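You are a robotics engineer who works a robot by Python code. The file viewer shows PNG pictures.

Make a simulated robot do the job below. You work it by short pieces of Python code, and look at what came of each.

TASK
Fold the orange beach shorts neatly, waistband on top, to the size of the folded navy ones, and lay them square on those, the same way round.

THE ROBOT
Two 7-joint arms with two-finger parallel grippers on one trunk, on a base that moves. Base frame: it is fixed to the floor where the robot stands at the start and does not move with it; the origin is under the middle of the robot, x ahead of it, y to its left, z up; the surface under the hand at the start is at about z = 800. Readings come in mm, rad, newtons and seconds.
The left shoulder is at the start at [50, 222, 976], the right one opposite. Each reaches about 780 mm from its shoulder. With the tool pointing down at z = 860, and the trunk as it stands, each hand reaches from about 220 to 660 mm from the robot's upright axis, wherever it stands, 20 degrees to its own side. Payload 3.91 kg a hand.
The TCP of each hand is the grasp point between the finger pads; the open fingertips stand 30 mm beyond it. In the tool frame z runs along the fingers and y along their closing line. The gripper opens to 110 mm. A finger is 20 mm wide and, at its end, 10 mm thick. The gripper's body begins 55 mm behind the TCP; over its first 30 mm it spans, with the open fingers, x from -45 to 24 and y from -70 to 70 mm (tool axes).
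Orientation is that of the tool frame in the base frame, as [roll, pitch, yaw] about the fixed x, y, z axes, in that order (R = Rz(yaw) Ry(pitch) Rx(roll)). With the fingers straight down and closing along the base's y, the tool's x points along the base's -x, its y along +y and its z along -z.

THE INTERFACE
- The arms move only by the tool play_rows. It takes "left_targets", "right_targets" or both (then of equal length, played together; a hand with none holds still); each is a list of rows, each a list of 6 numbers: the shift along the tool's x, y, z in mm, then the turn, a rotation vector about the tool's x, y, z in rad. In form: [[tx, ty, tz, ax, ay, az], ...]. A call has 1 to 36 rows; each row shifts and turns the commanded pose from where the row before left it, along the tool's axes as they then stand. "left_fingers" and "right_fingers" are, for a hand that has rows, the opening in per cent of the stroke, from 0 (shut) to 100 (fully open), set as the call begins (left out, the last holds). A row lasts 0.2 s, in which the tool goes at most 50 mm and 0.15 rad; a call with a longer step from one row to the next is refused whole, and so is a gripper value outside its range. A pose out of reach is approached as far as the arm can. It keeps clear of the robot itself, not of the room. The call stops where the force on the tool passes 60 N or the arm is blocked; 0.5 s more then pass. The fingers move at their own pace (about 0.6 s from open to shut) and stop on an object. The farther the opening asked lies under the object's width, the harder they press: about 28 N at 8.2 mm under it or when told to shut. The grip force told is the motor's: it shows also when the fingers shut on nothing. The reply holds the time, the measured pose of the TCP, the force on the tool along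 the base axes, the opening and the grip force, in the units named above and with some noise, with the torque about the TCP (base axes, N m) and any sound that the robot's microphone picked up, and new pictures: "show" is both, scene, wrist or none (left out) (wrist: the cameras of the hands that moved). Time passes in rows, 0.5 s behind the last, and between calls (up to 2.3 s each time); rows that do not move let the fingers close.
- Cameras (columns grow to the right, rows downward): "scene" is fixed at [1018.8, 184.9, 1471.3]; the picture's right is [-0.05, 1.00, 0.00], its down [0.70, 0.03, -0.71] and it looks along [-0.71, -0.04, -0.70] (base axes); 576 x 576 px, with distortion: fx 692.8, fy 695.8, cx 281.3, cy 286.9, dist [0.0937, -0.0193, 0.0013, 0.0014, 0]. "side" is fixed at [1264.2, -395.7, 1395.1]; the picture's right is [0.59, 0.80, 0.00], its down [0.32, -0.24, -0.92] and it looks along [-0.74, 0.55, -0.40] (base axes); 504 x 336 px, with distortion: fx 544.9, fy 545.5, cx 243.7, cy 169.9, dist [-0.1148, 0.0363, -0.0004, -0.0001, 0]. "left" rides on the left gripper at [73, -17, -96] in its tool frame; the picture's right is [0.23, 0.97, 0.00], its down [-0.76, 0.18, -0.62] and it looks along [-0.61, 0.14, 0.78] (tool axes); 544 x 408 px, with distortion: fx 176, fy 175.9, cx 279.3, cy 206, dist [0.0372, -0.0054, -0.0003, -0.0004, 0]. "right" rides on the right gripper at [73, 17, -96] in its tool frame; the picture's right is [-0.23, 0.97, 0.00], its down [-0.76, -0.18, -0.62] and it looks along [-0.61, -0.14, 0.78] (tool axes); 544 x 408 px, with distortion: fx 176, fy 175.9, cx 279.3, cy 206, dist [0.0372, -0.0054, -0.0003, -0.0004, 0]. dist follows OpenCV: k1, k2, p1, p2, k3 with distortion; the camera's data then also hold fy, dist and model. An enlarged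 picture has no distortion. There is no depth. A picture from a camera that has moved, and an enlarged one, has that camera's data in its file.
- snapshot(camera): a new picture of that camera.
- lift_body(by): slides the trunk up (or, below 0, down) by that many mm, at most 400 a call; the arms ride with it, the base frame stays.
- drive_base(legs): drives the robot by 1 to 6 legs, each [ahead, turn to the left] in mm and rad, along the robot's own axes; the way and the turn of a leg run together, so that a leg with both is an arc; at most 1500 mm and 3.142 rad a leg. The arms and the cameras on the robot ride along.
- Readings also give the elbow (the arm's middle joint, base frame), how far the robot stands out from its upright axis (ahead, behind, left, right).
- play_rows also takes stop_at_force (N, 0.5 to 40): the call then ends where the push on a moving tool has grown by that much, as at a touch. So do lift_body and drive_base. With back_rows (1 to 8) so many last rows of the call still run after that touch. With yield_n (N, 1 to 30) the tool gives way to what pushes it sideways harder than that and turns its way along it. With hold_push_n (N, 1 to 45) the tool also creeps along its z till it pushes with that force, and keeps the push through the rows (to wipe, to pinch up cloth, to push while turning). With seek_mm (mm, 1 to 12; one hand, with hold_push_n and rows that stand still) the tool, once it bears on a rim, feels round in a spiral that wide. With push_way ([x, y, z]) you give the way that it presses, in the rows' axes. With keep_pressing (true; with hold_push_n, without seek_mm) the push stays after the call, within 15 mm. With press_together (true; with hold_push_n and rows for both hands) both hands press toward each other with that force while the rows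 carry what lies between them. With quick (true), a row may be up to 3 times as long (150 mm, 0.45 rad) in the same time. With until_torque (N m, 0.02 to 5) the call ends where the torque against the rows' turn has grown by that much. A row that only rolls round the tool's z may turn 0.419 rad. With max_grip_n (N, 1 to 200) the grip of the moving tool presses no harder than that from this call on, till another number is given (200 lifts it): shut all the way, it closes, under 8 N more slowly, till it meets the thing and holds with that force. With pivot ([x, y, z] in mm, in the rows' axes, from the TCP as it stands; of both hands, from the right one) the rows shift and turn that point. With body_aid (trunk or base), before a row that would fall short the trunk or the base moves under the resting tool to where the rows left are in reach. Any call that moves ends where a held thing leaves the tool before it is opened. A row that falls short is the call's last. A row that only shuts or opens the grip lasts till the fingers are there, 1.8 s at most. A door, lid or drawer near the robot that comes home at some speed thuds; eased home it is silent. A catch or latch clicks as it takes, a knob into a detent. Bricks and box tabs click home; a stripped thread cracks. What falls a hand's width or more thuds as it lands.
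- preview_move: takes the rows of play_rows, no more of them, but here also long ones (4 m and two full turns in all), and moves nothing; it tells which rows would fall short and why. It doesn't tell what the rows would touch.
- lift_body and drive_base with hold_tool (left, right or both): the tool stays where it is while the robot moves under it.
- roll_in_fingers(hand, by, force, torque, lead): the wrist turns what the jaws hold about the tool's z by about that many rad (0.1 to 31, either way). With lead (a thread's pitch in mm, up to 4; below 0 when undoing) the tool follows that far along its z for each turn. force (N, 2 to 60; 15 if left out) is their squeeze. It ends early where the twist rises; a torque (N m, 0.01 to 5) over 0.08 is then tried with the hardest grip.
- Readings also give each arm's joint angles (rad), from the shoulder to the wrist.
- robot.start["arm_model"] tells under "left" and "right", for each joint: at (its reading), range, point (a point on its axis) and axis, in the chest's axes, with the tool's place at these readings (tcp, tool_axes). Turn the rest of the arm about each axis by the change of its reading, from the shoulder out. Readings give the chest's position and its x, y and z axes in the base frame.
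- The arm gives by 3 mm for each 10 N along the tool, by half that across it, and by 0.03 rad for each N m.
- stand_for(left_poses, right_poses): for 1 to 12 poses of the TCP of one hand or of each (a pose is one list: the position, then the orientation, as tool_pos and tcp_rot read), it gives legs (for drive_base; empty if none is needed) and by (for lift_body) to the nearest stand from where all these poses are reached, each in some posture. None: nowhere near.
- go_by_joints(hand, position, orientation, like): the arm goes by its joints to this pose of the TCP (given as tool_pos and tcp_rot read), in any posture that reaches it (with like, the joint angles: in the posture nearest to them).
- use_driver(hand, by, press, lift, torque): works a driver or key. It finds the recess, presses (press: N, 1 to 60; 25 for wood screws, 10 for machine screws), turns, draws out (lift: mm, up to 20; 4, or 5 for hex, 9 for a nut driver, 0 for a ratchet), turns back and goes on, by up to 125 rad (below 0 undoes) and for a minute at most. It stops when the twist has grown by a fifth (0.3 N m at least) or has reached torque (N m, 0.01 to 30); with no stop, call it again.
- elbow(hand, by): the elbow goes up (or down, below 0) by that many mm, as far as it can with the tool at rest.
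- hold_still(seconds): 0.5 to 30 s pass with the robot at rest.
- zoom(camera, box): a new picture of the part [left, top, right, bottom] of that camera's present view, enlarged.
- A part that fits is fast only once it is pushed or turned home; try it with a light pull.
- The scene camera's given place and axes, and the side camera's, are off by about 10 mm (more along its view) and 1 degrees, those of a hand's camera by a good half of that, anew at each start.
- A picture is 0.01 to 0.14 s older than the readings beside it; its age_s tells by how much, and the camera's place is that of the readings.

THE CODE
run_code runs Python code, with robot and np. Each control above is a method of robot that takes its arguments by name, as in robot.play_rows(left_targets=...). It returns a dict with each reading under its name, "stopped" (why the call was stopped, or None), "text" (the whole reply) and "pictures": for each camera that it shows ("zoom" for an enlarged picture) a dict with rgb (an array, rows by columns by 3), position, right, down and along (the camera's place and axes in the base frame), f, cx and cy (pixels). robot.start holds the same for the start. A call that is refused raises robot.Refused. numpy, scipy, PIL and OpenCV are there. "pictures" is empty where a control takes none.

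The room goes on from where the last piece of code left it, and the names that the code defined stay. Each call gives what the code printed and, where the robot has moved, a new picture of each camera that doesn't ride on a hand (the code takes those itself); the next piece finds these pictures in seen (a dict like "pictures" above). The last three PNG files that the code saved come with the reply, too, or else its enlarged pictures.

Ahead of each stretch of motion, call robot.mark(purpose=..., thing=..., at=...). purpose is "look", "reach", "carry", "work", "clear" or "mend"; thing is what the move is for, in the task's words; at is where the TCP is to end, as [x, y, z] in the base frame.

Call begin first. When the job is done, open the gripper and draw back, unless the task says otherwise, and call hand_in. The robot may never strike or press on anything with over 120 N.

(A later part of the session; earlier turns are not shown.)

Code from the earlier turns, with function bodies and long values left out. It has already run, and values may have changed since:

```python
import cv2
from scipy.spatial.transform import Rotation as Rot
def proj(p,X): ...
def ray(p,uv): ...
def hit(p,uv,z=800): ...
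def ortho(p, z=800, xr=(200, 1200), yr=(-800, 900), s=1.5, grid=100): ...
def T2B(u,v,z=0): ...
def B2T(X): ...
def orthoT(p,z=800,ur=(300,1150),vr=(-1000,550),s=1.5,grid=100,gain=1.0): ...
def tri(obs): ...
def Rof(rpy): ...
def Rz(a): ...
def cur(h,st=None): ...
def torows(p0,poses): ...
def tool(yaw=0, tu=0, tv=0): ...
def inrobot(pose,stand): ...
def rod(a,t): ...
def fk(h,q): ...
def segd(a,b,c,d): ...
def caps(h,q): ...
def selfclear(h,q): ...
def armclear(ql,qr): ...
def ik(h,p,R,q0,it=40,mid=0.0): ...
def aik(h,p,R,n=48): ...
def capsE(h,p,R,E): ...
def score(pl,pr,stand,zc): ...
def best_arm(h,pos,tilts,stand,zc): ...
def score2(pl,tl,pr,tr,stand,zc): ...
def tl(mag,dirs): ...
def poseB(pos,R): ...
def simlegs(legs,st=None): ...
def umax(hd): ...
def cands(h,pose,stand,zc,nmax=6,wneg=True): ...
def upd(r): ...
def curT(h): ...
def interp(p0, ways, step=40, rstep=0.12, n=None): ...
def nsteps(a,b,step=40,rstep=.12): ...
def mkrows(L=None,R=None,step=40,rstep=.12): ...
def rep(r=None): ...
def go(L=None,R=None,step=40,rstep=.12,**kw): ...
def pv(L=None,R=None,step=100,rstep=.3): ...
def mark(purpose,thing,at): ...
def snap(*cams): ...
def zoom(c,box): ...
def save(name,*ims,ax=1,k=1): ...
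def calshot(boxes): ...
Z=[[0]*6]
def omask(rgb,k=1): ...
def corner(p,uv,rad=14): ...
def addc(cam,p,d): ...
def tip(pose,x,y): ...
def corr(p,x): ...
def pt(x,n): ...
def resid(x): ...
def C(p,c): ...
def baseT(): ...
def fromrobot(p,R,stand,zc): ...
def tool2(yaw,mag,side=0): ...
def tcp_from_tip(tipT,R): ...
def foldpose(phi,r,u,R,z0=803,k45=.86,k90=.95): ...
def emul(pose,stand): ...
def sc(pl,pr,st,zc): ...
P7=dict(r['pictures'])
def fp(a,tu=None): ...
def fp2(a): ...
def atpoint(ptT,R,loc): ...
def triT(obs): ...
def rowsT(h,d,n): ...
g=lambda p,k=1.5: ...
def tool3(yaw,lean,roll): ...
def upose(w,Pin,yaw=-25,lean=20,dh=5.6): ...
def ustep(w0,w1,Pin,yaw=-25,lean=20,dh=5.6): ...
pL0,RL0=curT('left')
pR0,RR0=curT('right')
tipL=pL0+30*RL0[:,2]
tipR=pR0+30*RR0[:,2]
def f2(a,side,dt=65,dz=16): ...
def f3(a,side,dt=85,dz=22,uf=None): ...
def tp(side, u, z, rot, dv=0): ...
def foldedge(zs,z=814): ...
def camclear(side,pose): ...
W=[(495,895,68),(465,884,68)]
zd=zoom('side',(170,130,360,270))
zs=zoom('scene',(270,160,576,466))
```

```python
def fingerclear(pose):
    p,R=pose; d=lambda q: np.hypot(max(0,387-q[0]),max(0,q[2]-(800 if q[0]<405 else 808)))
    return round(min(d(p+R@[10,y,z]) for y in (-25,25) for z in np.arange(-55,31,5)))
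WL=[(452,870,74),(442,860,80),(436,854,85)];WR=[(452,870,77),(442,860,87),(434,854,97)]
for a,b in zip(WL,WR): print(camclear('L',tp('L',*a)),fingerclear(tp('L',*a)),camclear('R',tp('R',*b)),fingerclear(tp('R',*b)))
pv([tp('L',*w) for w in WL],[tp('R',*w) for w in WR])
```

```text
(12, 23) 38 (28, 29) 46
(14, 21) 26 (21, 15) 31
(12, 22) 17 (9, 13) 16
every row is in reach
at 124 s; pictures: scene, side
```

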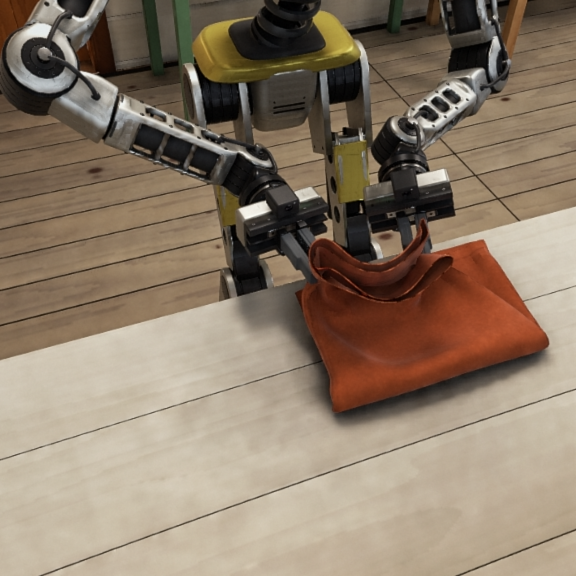

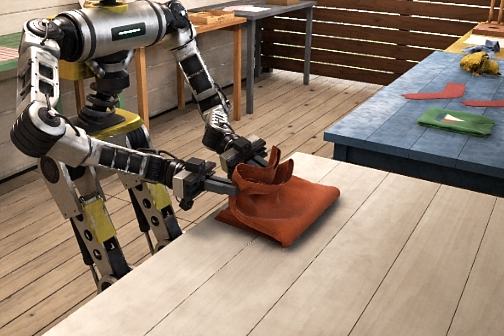

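```python
WL=[(452,870,74),(442,860,80),(435,854,84)];WR=[(452,870,77),(442,860,86),(433,854,94)]
r=go([tp('L',*w) for w in WL],[tp('R',*w) for w in WR],step=10,rstep=.08,stop_at_force=9)
zd=zoom('side',(150,130,360,270)); zs=zoom('scene',(270,160,576,466)); print(foldedge(zs))
save('a.png',cv2.resize(g(zd,1.4),None,fx=1.6,fy=1.6),g(zs,1.2))
```

```text
stopped: None | clock 126.9
left [424.  159.8 846.6] lean u,v [ 69.1 -19.5] y-axis [0.27 0.88 0.38] F [-0.2, -2.7, -0.8] w 5.9 g 19.3 q [0.258, 0.23, -0.986, 1.489, -1.58, -0.686, 1.525]
right [405.3  24.5 841.3] lean u,v [65.3  4.4] y-axis [-0.08  1.   -0.01] F [-3.2, -0.1, 1.8] w 8.0 g 14.8 q [0.845, 0.501, -1.984, 1.379, -1.269, -1.593, 2.403]
base (-64, 191, -4) chest z 1157.2
[601, 604, 604, 606, 606]
at 127 s; pictures: scene, side, a.png
```

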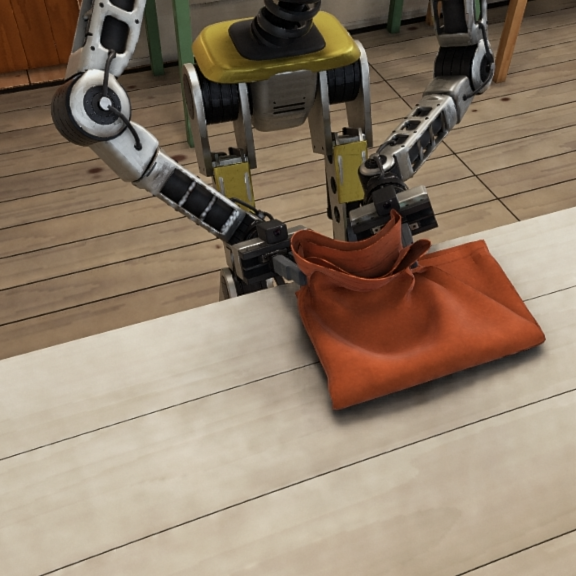

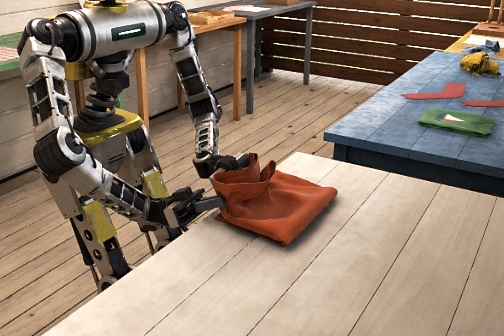

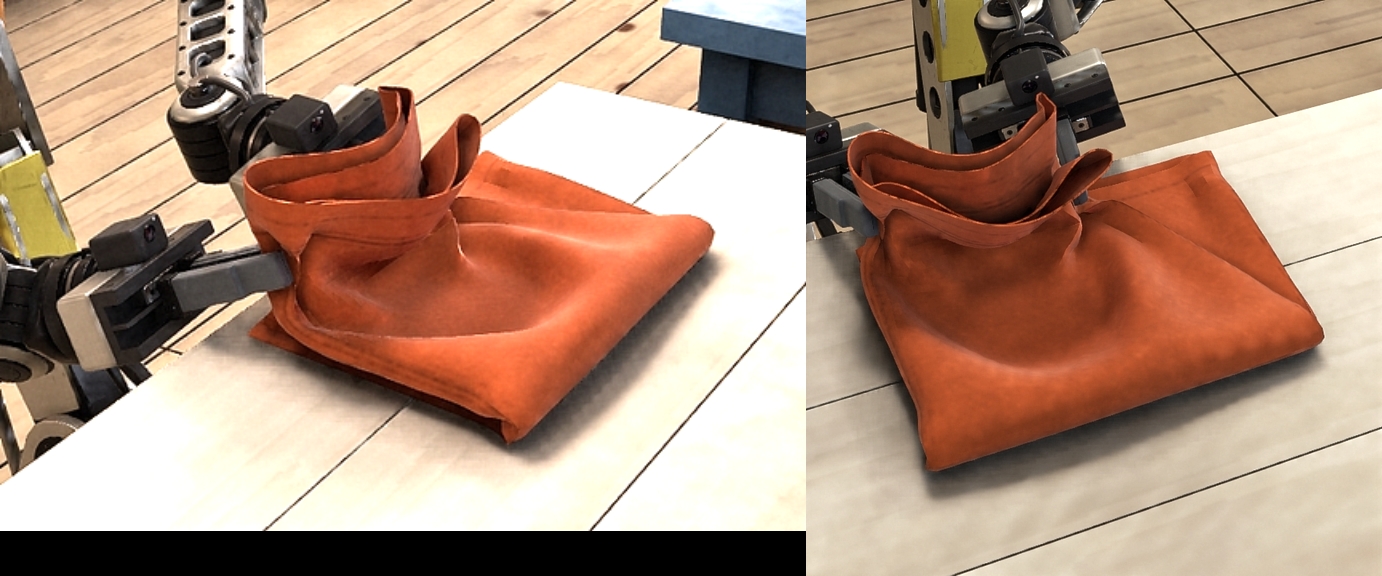

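```python
mark('clear','orange beach shorts',(300,160,835))
pl_,Rl_=curT('left'); pr_,Rr_=curT('right')
r=upd(robot.play_rows(left_targets=Z*2,right_targets=Z*2,left_fingers=33,right_fingers=36)); 
zd0=zoom('side',(150,130,360,270))
r=go([(pl_+[-60,6,-6],Rl_),(pl_+[-130,15,-8],Rl_)],[(pr_+[-50,-3,-6],Rr_),(pr_+[-115,-10,-6],Rr_)],step=20)
zd=zoom('side',(150,130,360,270)); zs=zoom('scene',(270,160,576,466)); print(foldedge(zs))
save('a.png',cv2.resize(g(zd,1.4),None,fx=1.6,fy=1.6),g(zs,1.2)); save('b.png',g(zd0,1.4),k=1.3)
```

```text
stopped: None | clock 130.1
left [293.8 176.  838.4] lean u,v [ 69.2 -19.4] y-axis [0.27 0.88 0.38] F [0.9, -3.0, -1.7] w 36.0 g 0.0 q [0.003, 0.377, -1.129, 1.773, -1.682, -0.894, 1.454]
right [290.2  14.2 835.7] lean u,v [65.5  4.3] y-axis [-0.08  1.   -0.01] F [-2.5, -0.1, 1.8] w 39.9 g 0.1 q [0.637, 0.66, -1.963, 1.642, -1.499, -1.733, 2.239]
base (-64, 192, -4) chest z 1157.5
[607, 608, 607, 608, 607]
at 130 s; pictures: scene, side, a.png, b.png
```

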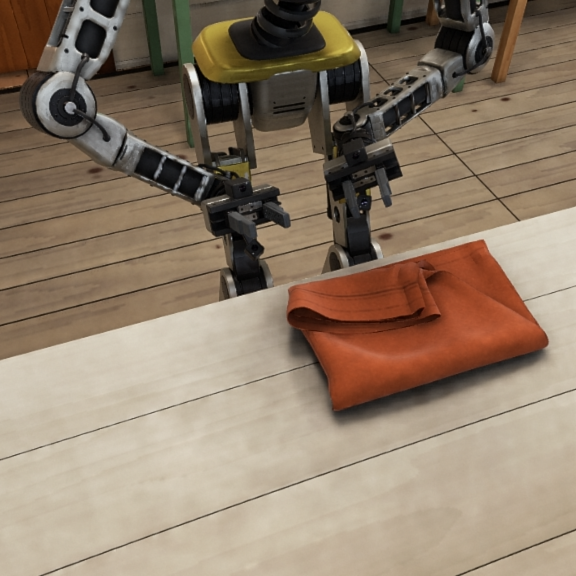

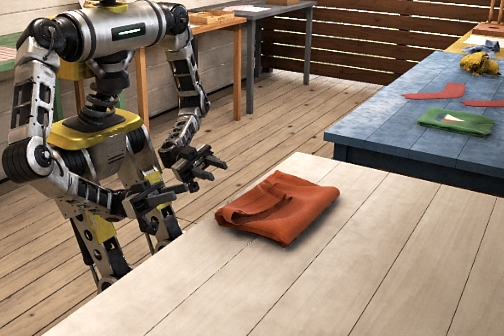

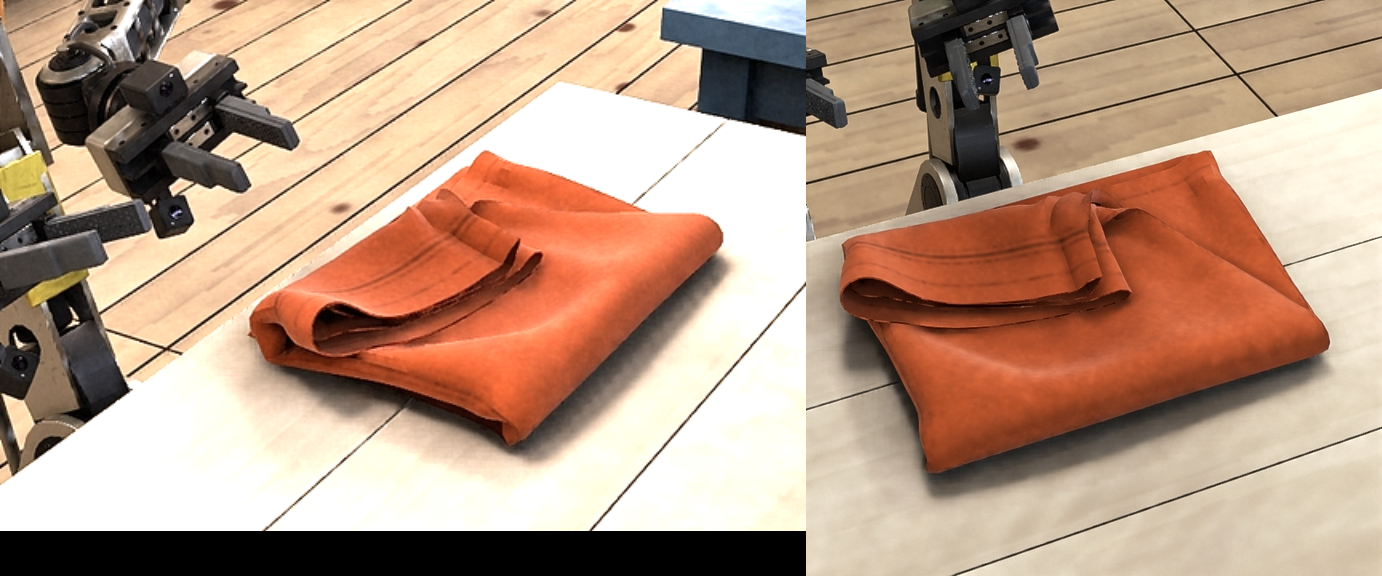

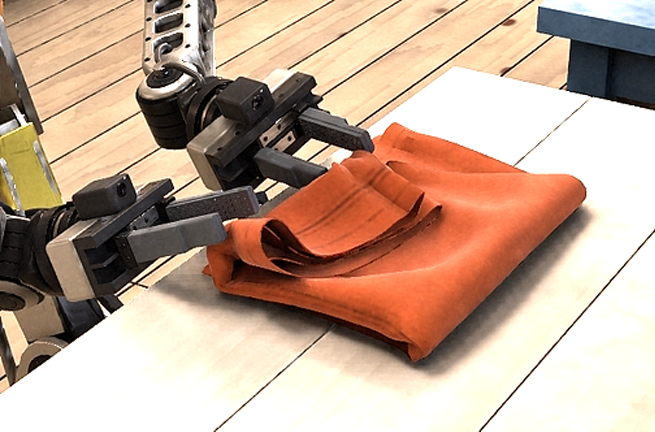

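```python
print('right leg foot',B2T(hit(C(P7['right'],'right'),[[241/1.4,166/1.4],[243/1.4,178/1.4]],0)).round())
def toolF(side,leanu,leanv=0):
    # closing along u, camera on the outer side; leanu>0: fingers point away from the robot
    return Rot.from_rotvec([0,-np.radians(leanu),0]).as_matrix()@Rot.from_rotvec([np.radians(leanv),0,0]).as_matrix()@tool(-90 if side=='L' else 90)
print(toolF('L',0).round(2),toolF('R',0).round(2))
def sc2(pl,pr,st,zc):
    o=[]
    for h,p in (('left',pl),('right',pr)):
        c=cands(h,p,st,zc); o.append('--' if not c else '%d'%c[0][0])
    return '/'.join(o)
for lean in (10,20,30):
  for st in ((270,-545,0),(260,-553,4),(250,-558,-7)):
    print(lean,st,[sc2((tcp_from_tip((895,-555,850),toolF('L',lean,-10)),toolF('L',lean,-10)),(tcp_from_tip((908,-785,850),toolF('R',lean)),toolF('R',lean)),st,zc) for zc in (1040,1100,1160,1220)],
      [sc2((tcp_from_tip((640,-555,1135),toolF('L',lean,-10)),toolF('L',lean,-10)),(tcp_from_tip((652,-785,1135),toolF('R',lean)),toolF('R',lean)),st,zc) for zc in (1040,1100,1160,1220)])
```

```text
right leg foot [[ 431. -827.   -0.]
 [ 467. -844.   -0.]]
[[-0.  1.  0.]
 [ 1.  0.  0.]
 [ 0.  0. -1.]] [[-0. -1.  0.]
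 [-1.  0.  0.]
 [ 0.  0. -1.]]
10 (270, -545, 0) ['28/70', '27/69', '13/56', '--/29'] ['112/48', '134/78', '157/96', '150/111']
10 (260, -553, 4) ['--/81', '--/80', '--/66', '--/40'] ['110/47', '138/58', '161/85', '161/111']
10 (250, -558, -7) ['54/--', '53/--', '39/--', '12/--'] ['104/80', '126/98', '149/129', '165/132']
20 (270, -545, 0) ['97/145', '93/142', '76/125', '47/95'] ['119/59', '127/86', '127/111', '127/135']
20 (260, -553, 4) ['53/156', '49/153', '33/136', '4/105'] ['119/56', '138/72', '138/92', '138/122']
20 (250, -558, -7) ['124/51', '120/48', '103/32', '73/5'] ['103/83', '132/111', '149/137', '149/159']
30 (270, -545, 0) ['147/165', '147/180', '132/180', '97/150'] ['93/63', '93/84', '93/105', '94/109']
30 (260, -553, 4) ['117/171', '110/179', '89/179', '56/160'] ['104/58', '104/79', '104/100', '104/106']
30 (250, -558, -7) ['177/121', '181/114', '159/94', '123/61'] ['115/93', '115/115', '115/139', '116/139']
at 130 s; pictures: none, as the robot has not moved
```

```python
def slerpR(A,B,t): return A@Rot.from_rotvec(Rot.from_matrix(A.T@B).as_rotvec()*t).as_matrix()
pl_,Rl_=curT('left'); pr_,Rr_=curT('right')
TLF=toolF('L',-9);TRF=toolF('R',-9)
L=[((300,205,900),tool(-10,75,-15)),((330,245,940),tool2(-45,0)@np.eye(3)),((385,268,940),TLF)]
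L=[((300,205,895),slerpR(Rl_,TLF,.25)),((335,245,935),slerpR(Rl_,TLF,.6)),((385,268,940),TLF)]
R=[((300,15,895),slerpR(Rr_,TRF,.25)),((335,30,935),slerpR(Rr_,TRF,.6)),((385,44,940),TRF)]
rows=mkrows(L,R,step=45,rstep=.14); print(len(rows['left_targets'])); print(robot.preview_move(**rows)['text'])
for h,W_ in (('left',L),('right',R)):
    print([camclear(h[0].upper(),p)[0] for p in interp(curT(h),W_,n=[3,3,3])])
```

```text
19
every row is in reach
[150, 153, 158, 159, 166, 178, 184, 194, 206]
[142, 149, 154, 154, 159, 170, 177, 190, 206]
at 130 s; pictures: scene, side
```

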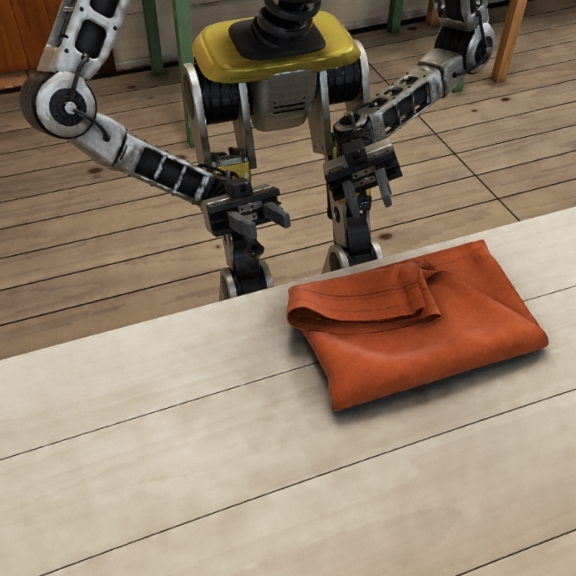

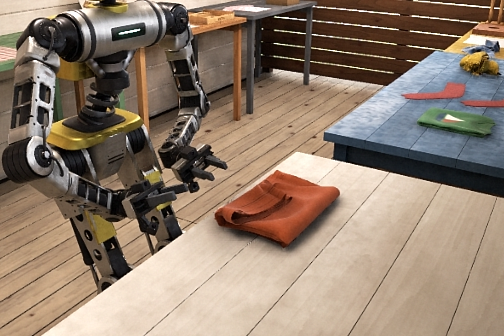

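```python
mark('reach','orange beach shorts (far fold of the packet)',(586,255,838))
r=upd(robot.play_rows(**rows,left_fingers=53,right_fingers=53,max_grip_n=200)); rep(r)
r=upd(robot.drive_base(legs=[[200,0]])); rep(r)
P16=snap('left','right','scene','side')
save('a.png',P16['left'],P16['right'],k=1.4)
kw=dict(ur=(360,680),vr=(-60,360),s=.75,grid=20,gain=1.2)
save('b.png',orthoT(C(P16['left'],'left'),816,**kw),orthoT(C(P16['right'],'right'),816,**kw))
```

```text
stopped: None | clock 134.5
left [384.7 267.1 941.6] lean u,v [-8.8 -0.1] y-axis [ 0.99 -0.01 -0.15] F [-0.6, 0.2, -0.8] w 58.1 g 0.1 q [1.237, 0.461, -1.196, 1.569, 1.407, -1.852, -0.459]
right [384.9  44.9 939.9] lean u,v [-9.  -0.2] y-axis [-0.99 -0.    0.16] F [0.7, 0.2, -0.8] w 58.1 g 0.0 q [1.901, 0.384, -2.166, 1.497, 2.066, -1.257, -0.744]
base (-64, 191, -4) chest z 1157.7
stopped: None | clock 136.4
left [586.5 255.2 941.2] lean u,v [-8.7 -0.2] y-axis [ 0.99 -0.   -0.15] F [-0.7, 0.0, -0.1] w 58.1 g 0.2 q [1.236, 0.461, -1.194, 1.569, 1.405, -1.85, -0.457]
right [587.2  33.2 939.5] lean u,v [-8.9 -0.2] y-axis [-0.99 -0.    0.15] F [0.8, 0.8, -0.2] w 58.1 g 0.1 q [1.901, 0.384, -2.168, 1.499, 2.065, -1.253, -0.742]
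base (135, 178, -4) chest z 1157.6
at 136 s; pictures: scene, side, a.png, b.png
```

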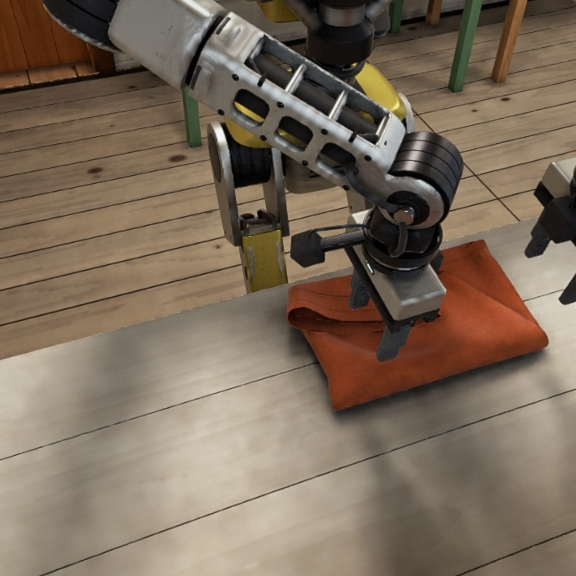

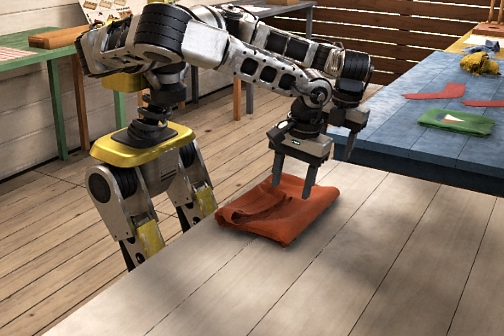

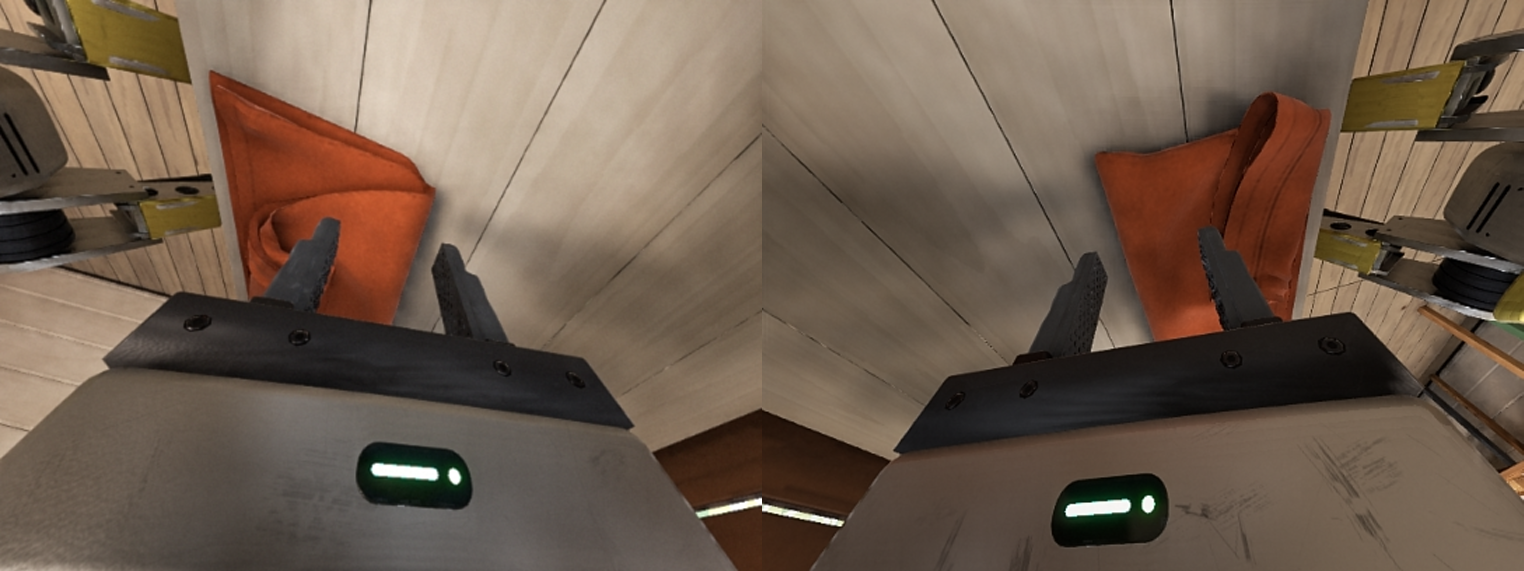

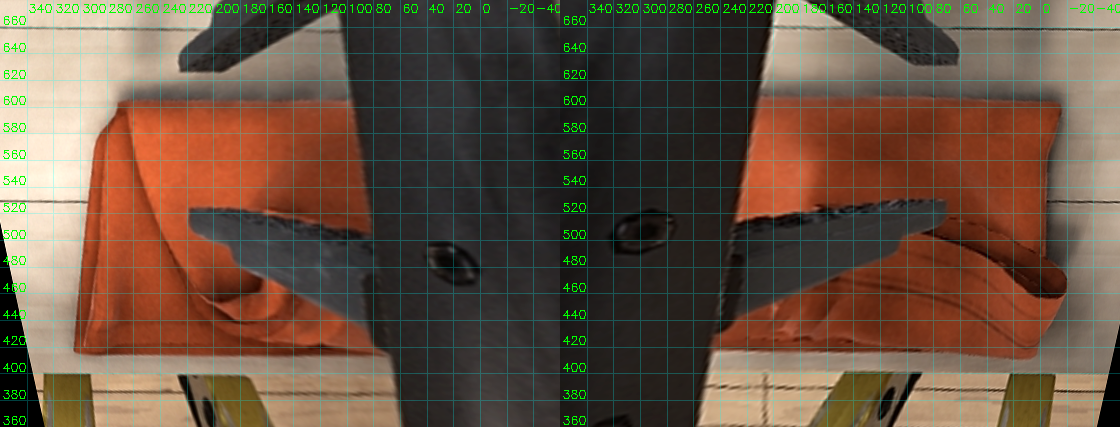

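```python
def upose2(side,w,Pin,dh=10.3,amax=17):
    al=min(amax,np.degrees(np.arcsin(min(1,dh/(w+7)))))
    return atpoint(Pin,toolF(side,-al),(0,-w/2 if side=='L' else w/2,30))
PL=np.array([555,240,810.5]);PR=np.array([556,32,810.5])
a=upose2('L',58,PL);b=upose2('R',58,PR); print(a[0],b[0])
r=go([(a[0]+[2,3,35],a[1]),(a[0]+[0.7,0,4],a[1])],[(b[0]+[2,0,35],b[1]),(b[0]+[0.7,0,4],b[1])],step=22)
r=upd(robot.play_rows(left_targets=Z*7,right_targets=Z*7,hold_push_n=9,show='wrist')); rep(r); print(r['left_ft_torque'],r['right_ft_torque'])
za=zoom('left',(160,80,400,260)); zb=zoom('right',(160,80,400,260)); zd=zoom('side',(200,140,380,260))
save('a.png',g(za,1.2),g(zb,1.2),k=1.3); save('b.png',g(zd,1.3),k=1.6)
```

```text
[588.38743552 240.         835.52556991] [589.38743552  32.         835.52556991]
stopped: None | clock 138.8
left [588.9 239.1 839.7] lean u,v [-9.2  0. ] y-axis [ 0.99 -0.   -0.16] F [-0.6, -0.2, -0.1] w 58.1 g 0.0 q [1.127, 0.4, -1.347, 1.424, 1.302, -1.632, -0.525]
right [590.5  32.4 839.6] lean u,v [-9.  -0.2] y-axis [-0.99  0.    0.16] F [0.9, -1.2, -0.7] w 58.1 g 0.2 q [1.658, 0.346, -2.169, 1.386, 1.913, -1.138, -0.737]
base (135, 178, -4) chest z 1157.8
stopped: None | clock 140.4
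left [587.8 239.2 836.5] lean u,v [-8.5 -0.1] y-axis [ 0.99 -0.   -0.15] F [-1.2, 0.9, 9.7] w 57.7 g 0.1 q [1.121, 0.403, -1.349, 1.431, 1.288, -1.62, -0.522]
right [589.2  32.1 835.3] lean u,v [-8.4 -0.2] y-axis [-0.99  0.    0.15] F [1.6, -3.2, 7.6] w 57.4 g 0.1 q [1.648, 0.347, -2.171, 1.391, 1.897, -1.122, -0.726]
base (135, 178, -4) chest z 1157.8
[0.02, -0.08, 0.0] [0.19, 0.11, -0.06]
at 140 s; pictures: scene, side, a.png, b.png
```

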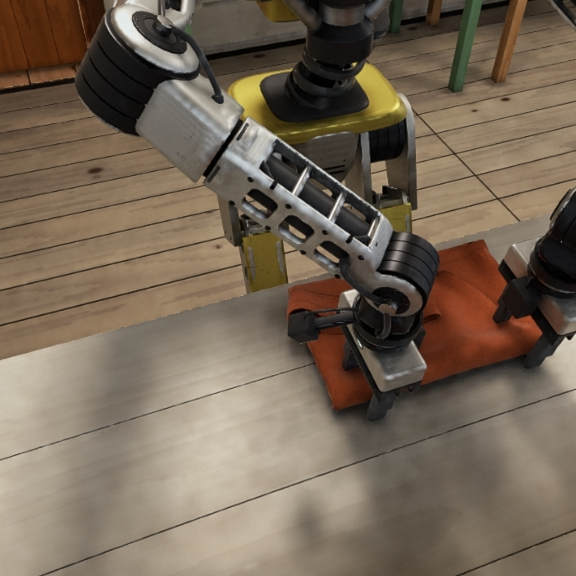

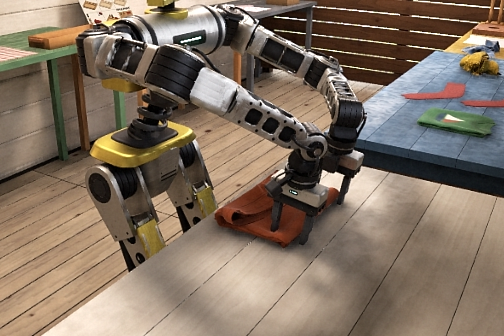

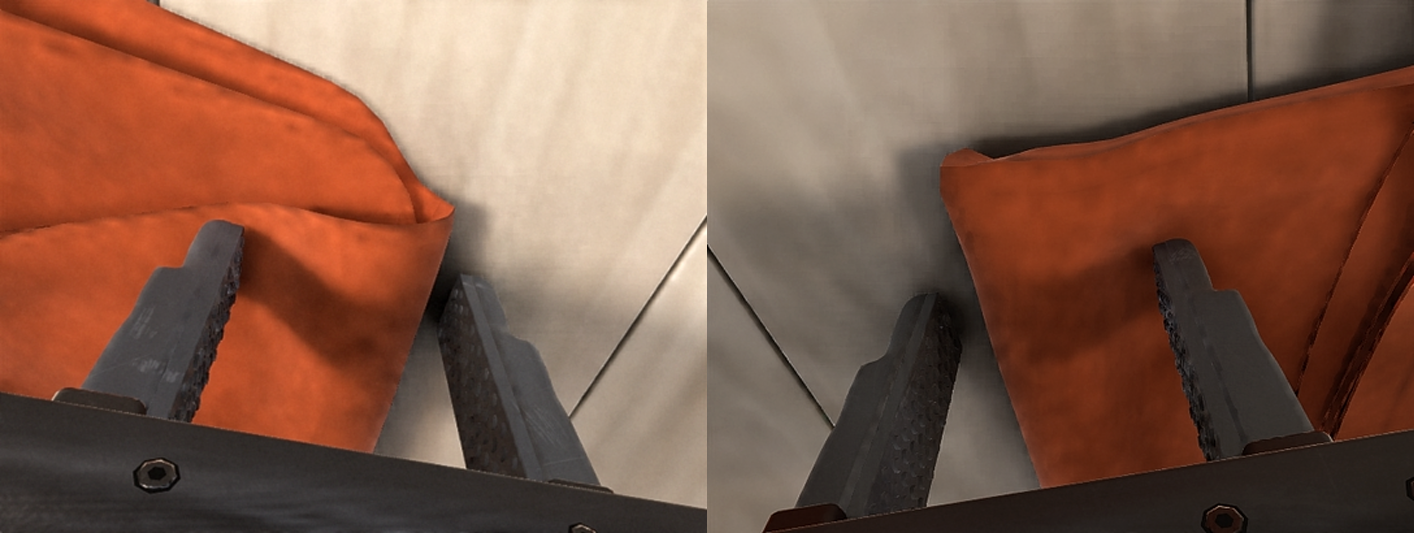

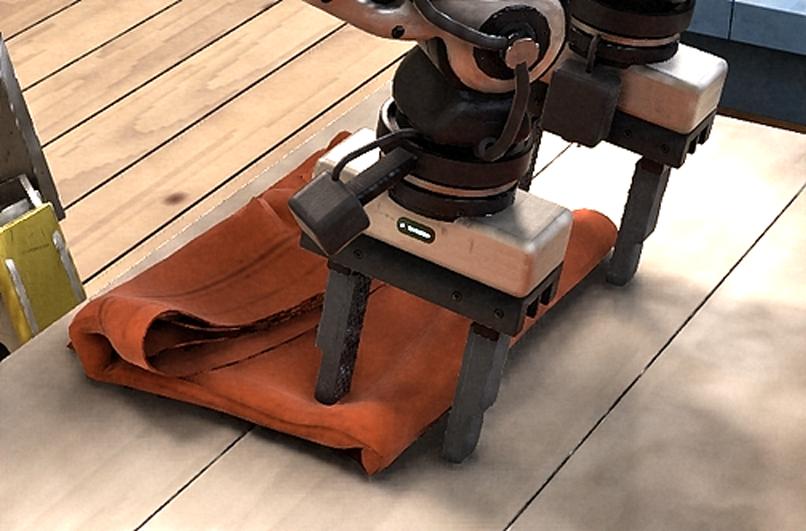

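```python
mark('work','orange beach shorts (pinch the far fold)',(572,240,838))
def ustep2(side,w0,w1,Pin):
    a=upose2(side,w0,Pin); b=upose2(side,w1,Pin); return torows(a,interp(a,[b],n=[2]))
for w0,w1 in ((58,47),(47,36),(36,26)):
    r=upd(robot.play_rows(left_targets=ustep2('L',w0,w1,PL)+Z,right_targets=ustep2('R',w0,w1,PR)+Z,left_fingers=w1/1.1,right_fingers=w1/1.1,hold_push_n=8))
    print(r['left_width'],r['left_force'],r['left_grip_force'],curT('left')[0].round(1),'|',r['right_width'],r['right_force'],r['right_grip_force'],curT('right')[0].round(1))
r=upd(robot.play_rows(left_targets=Z*6,right_targets=Z*6,left_fingers=0,right_fingers=0,max_grip_n=17,show='wrist')); rep(r)
za=zoom('left',(160,80,400,260)); zb=zoom('right',(160,80,400,260)); zd=zoom('side',(200,140,380,260))
save('a.png',g(za,1.2),g(zb,1.2),k=1.3); save('b.png',g(zd,1.3),k=1.6)
```

```text
47.6 [7.2, 2.8, 6.8] 2.2 [586.1 239.3 836.5] | 47.2 [8.0, 3.0, 6.4] 2.3 [589.   32.1 835.3]
35.3 [0.4, 1.6, -0.3] 0.6 [582.4 239.1 836.9] | 34.3 [1.2, 0.5, -0.2] 0.8 [585.2  31.9 835.9]
26.2 [6.8, 2.1, 9.8] 3.1 [581.8 238.9 835.9] | 25.5 [6.3, 2.5, 7.7] 3.6 [584.5  32.3 834.8]
stopped: None | clock 146.0
left [579.  238.5 836.6] lean u,v [-15.2  -0.2] y-axis [ 0.96  0.01 -0.26] F [2.1, 1.1, 9.6] w 14.0 g 15.7 q [1.112, 0.374, -1.328, 1.358, 1.37, -1.681, -0.553]
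right [582.6  32.3 834.7] lean u,v [-15.3   0.4] y-axis [-0.96  0.    0.26] F [2.4, 0.7, 7.5] w 15.0 g 15.9 q [1.6, 0.33, -2.128, 1.295, 1.983, -1.239, -0.812]
base (132, 178, -3) chest z 1157.9
at 146 s; pictures: scene, side, a.png, b.png
```

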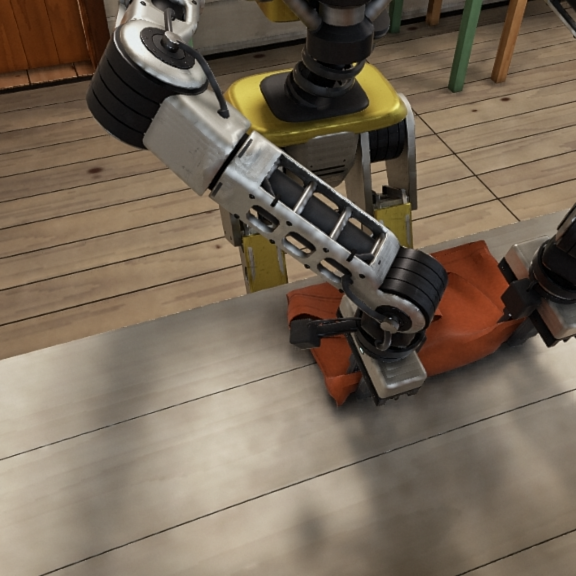

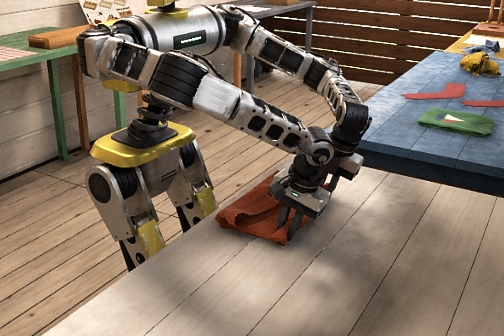

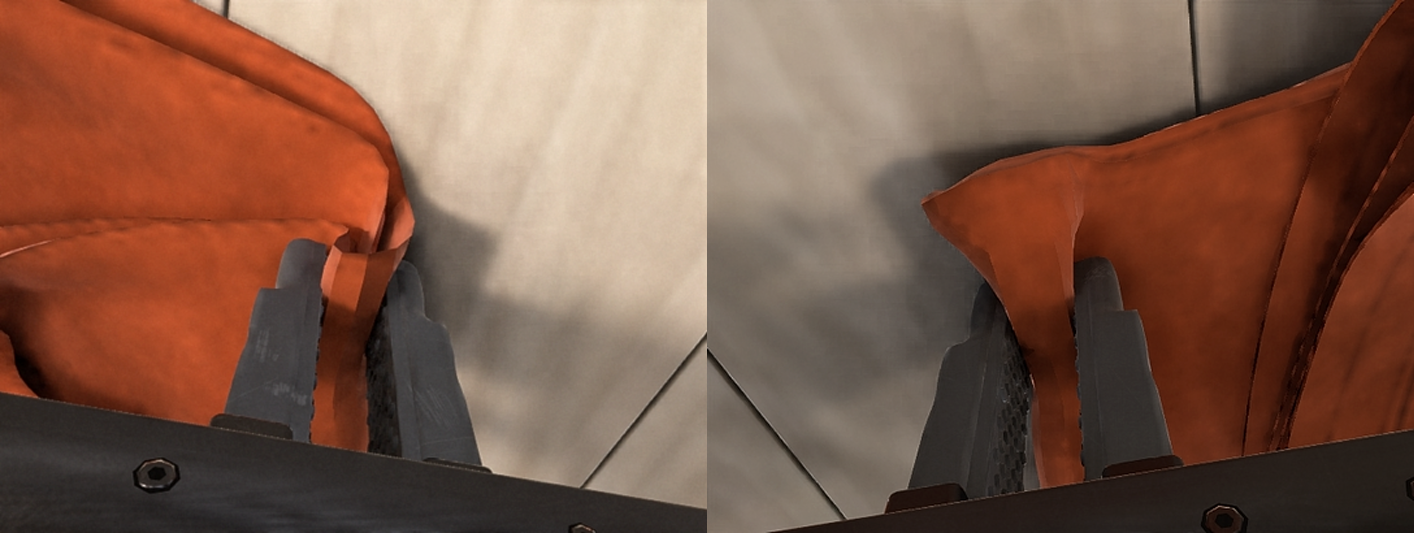

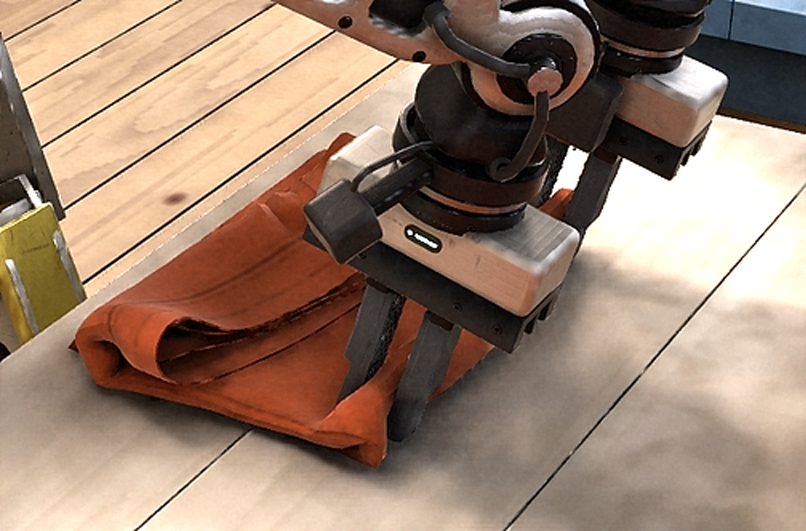

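```python
VLp,VRp=239.0,32.0
def hp(side,u,z,lean,v=None):
    R=toolF(side,lean); return (tcp_from_tip((u,(VLp if side=='L' else VRp) if v is None else v,z),R),R)
W=[(562,850,-14),(545,920,-8),(530,1010,0),(530,1125,8)]
pv([hp('L',*w) for w in W],[hp('R',*w) for w in W])
mark('carry','orange beach shorts (to the navy ones)',(890,-560,875))
r=go([hp('L',*w) for w in W],[hp('R',*w) for w in W],step=24,show='wrist')
P17=dict(r['pictures'])
zd=zoom('side',(130,40,400,270)); zs=zoom('scene',(270,60,576,400))
save('a.png',cv2.resize(g(zd,1.3),None,fx=1.6,fy=1.6),g(zs,1.2)); save('b.png',P17['left'],P17['right'],k=1.4)
```

```text
every row is in reach
stopped: None | clock 149.5
left [ 526.6  238.7 1149. ] lean u,v [7.6 0.4] y-axis [ 0.99 -0.01  0.13] F [-0.4, 0.0, -2.2] w 10.1 g 16.2 q [1.993, 0.522, -1.45, 1.834, 1.883, -1.77, -0.157]
right [ 524.9   32.5 1150.4] lean u,v [ 7.7 -0.4] y-axis [-0.99 -0.   -0.13] F [0.9, 2.0, -2.8] w 13.6 g 15.8 q [2.342, 0.604, -1.892, 1.847, 2.082, -1.499, -0.496]
base (132, 178, -3) chest z 1156.9
at 150 s; pictures: scene, side, a.png, b.png
```

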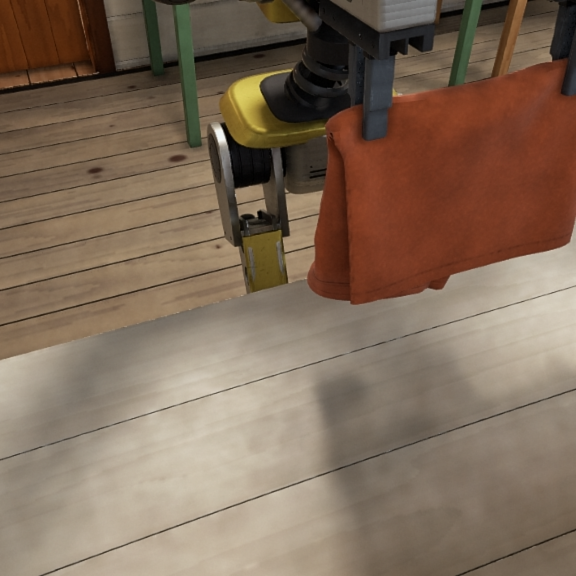

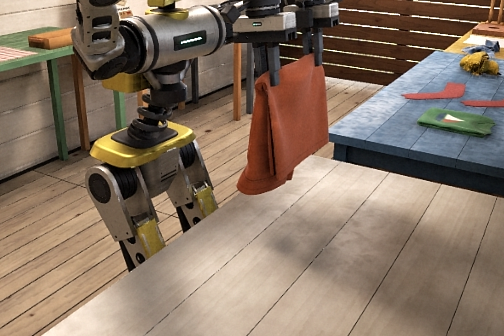

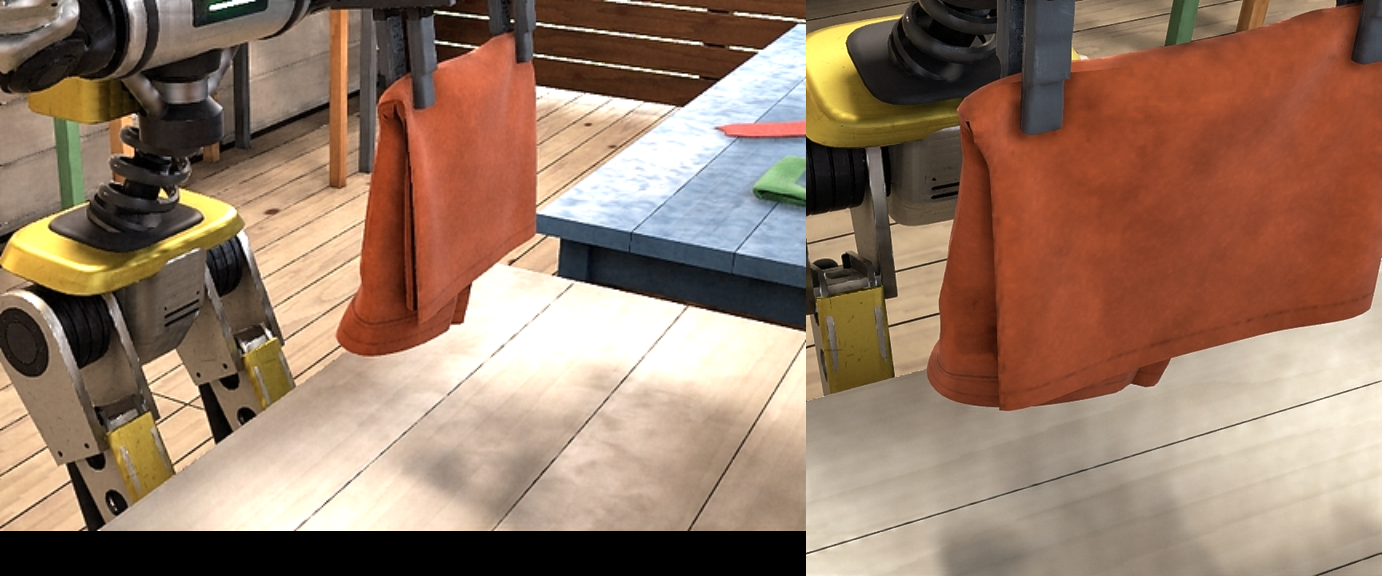

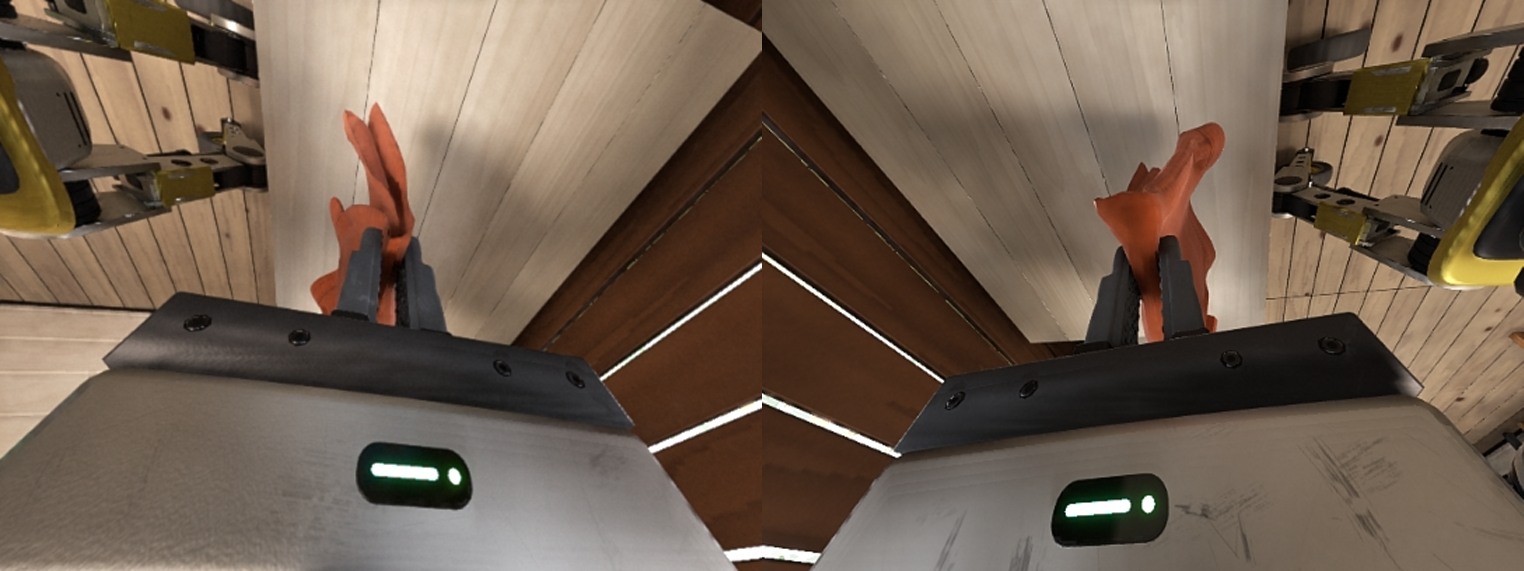

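```python
S0=baseT(); tgt=np.array([158.,-540.]); d=tgt-np.array(S0[:2]); hb=np.degrees(np.arctan2(-d[1],-d[0]))
legs=[[0,np.radians(hb-S0[2])],[-float(np.linalg.norm(d)),0],[0,np.radians(-2-hb)]]; print(legs,simlegs(legs))
print('bottom',triT([(C(zd,'side'),(365/1.6,356/1.6)),(C(zs,'scene'),(165,405))]),'hem',triT([(C(zd,'side'),(418/1.6,324/1.6)),(C(zs,'scene'),(194,409))]))
r=upd(robot.drive_base(legs=legs)); rep(r); print(r['text'][-700:])
r=upd(robot.hold_still(seconds=1))
P18=snap('left','right')
save('a.png',P18['left'],P18['right'],k=1.4)
kw=dict(ur=(340,1120),vr=(-1000,-350),s=1.1,grid=50,gain=1.3)
save('b.png',orthoT(C(P18['left'],'left'),800,**kw),orthoT(C(P18['right'],'right'),800,**kw))
```

```text
[[0, np.float64(1.6649024074508603)], [-718.010125198306, 0], [0, np.float64(-1.6413645815400286)]] (158, -540, -2)
bottom (array([496.,  35., 876.]), [4.9, 4.9]) hem (array([552.,  28., 928.]), [2.7, 2.7])
stopped: None | clock 163.9
left [ 492.9 -482.9 1149.2] lean u,v [7.5 0. ] y-axis [ 0.99 -0.03  0.13] F [1.5, -0.2, -2.4] w 8.0 g 15.3 q [1.99, 0.524, -1.445, 1.836, 1.883, -1.77, -0.157]
right [ 487.4 -688.9 1149.7] lean u,v [ 8.  -0.4] y-axis [-0.99  0.02 -0.14] F [-0.4, 0.8, -1.3] w 10.1 g 15.9 q [2.339, 0.607, -1.888, 1.852, 2.077, -1.497, -0.492]
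base (99, -534, -5) chest z 1157.0
left_width: 8.0
left_grip_force: 15.3
left_joint angles: [1.99, 0.524, -1.445, 1.836, 1.883, -1.77, -0.157]
left_elbow: [468.0, -29.0, 1268.0]
right_tool_pos: [714.7, -448.7, 1149.7]
right_tcp_rot: [-3.002, -0.005, -1.197]
right_force: [-0.4, 0.8, -1.3]
right_ft_torque: [0.02, 0.01, -0.02]
right_width: 10.1
right_grip_force: 15.9
right_joint angles: [2.339, 0.607, -1.888, 1.852, 2.077, -1.497, -0.492]
right_elbow: [638.0, -741.0, 1330.0]
trunk travel left (down, up): [-399.0, 83.0]
robot x, y, heading: [296.8, -454.8, 0.313]
stands out: [450.0, 290.0, 410.0, 440.0]
chest position: [296.8, -455.3, 1157.0]
chest axes: [[0.9524, 0.305, -0.0001], [-0.305, 0.9524, -0.0001], [0.0001, 0.0001, 1.0]]
at 165 s; pictures: scene, side, a.png, b.png
```

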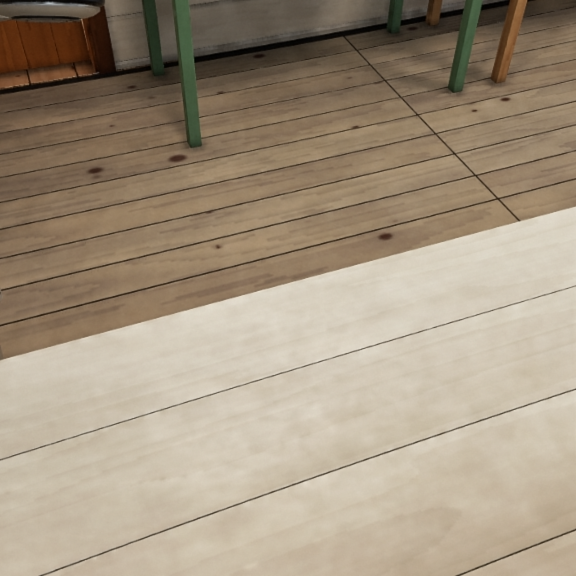

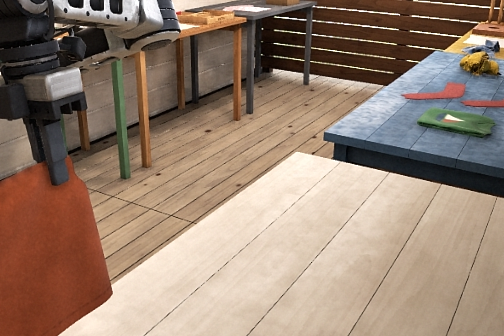

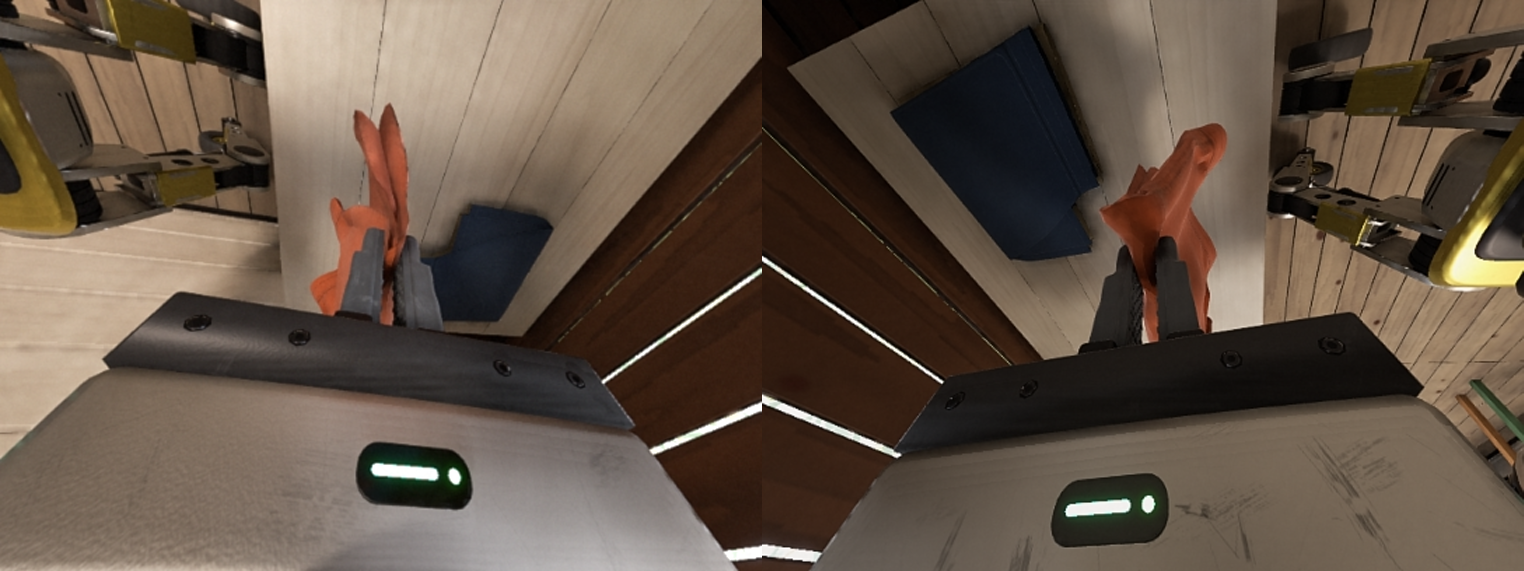

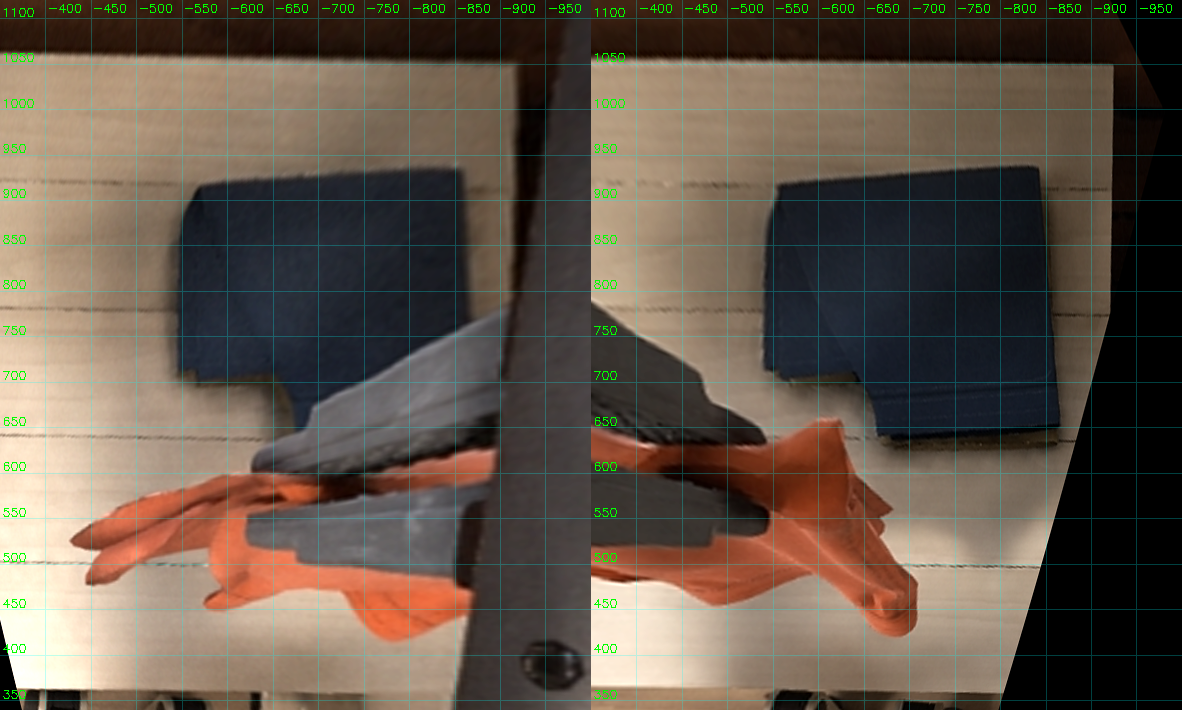

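```python
ZL=zoom('left',(290,130,410,240)); ZR=zoom('right',(80,10,260,200))
save('a.png',g(ZL,2.0),g(ZR,2.0),k=1.5)
kw=dict(ur=(600,960),vr=(-880,-500),s=.55,grid=20,gain=2.0)
save('b.png',orthoT(C(ZL,'left'),828,**kw),orthoT(C(ZR,'right'),828,**kw))
z1_=zoom('left',(200,50,330,240)); z2_=zoom('right',(220,70,350,250)); z3_=zoom('side',(0,130,130,336))
save('c.png',z1_,z2_,z3_)
```

```text
at 165 s; pictures: a.png, b.png, c.png
```

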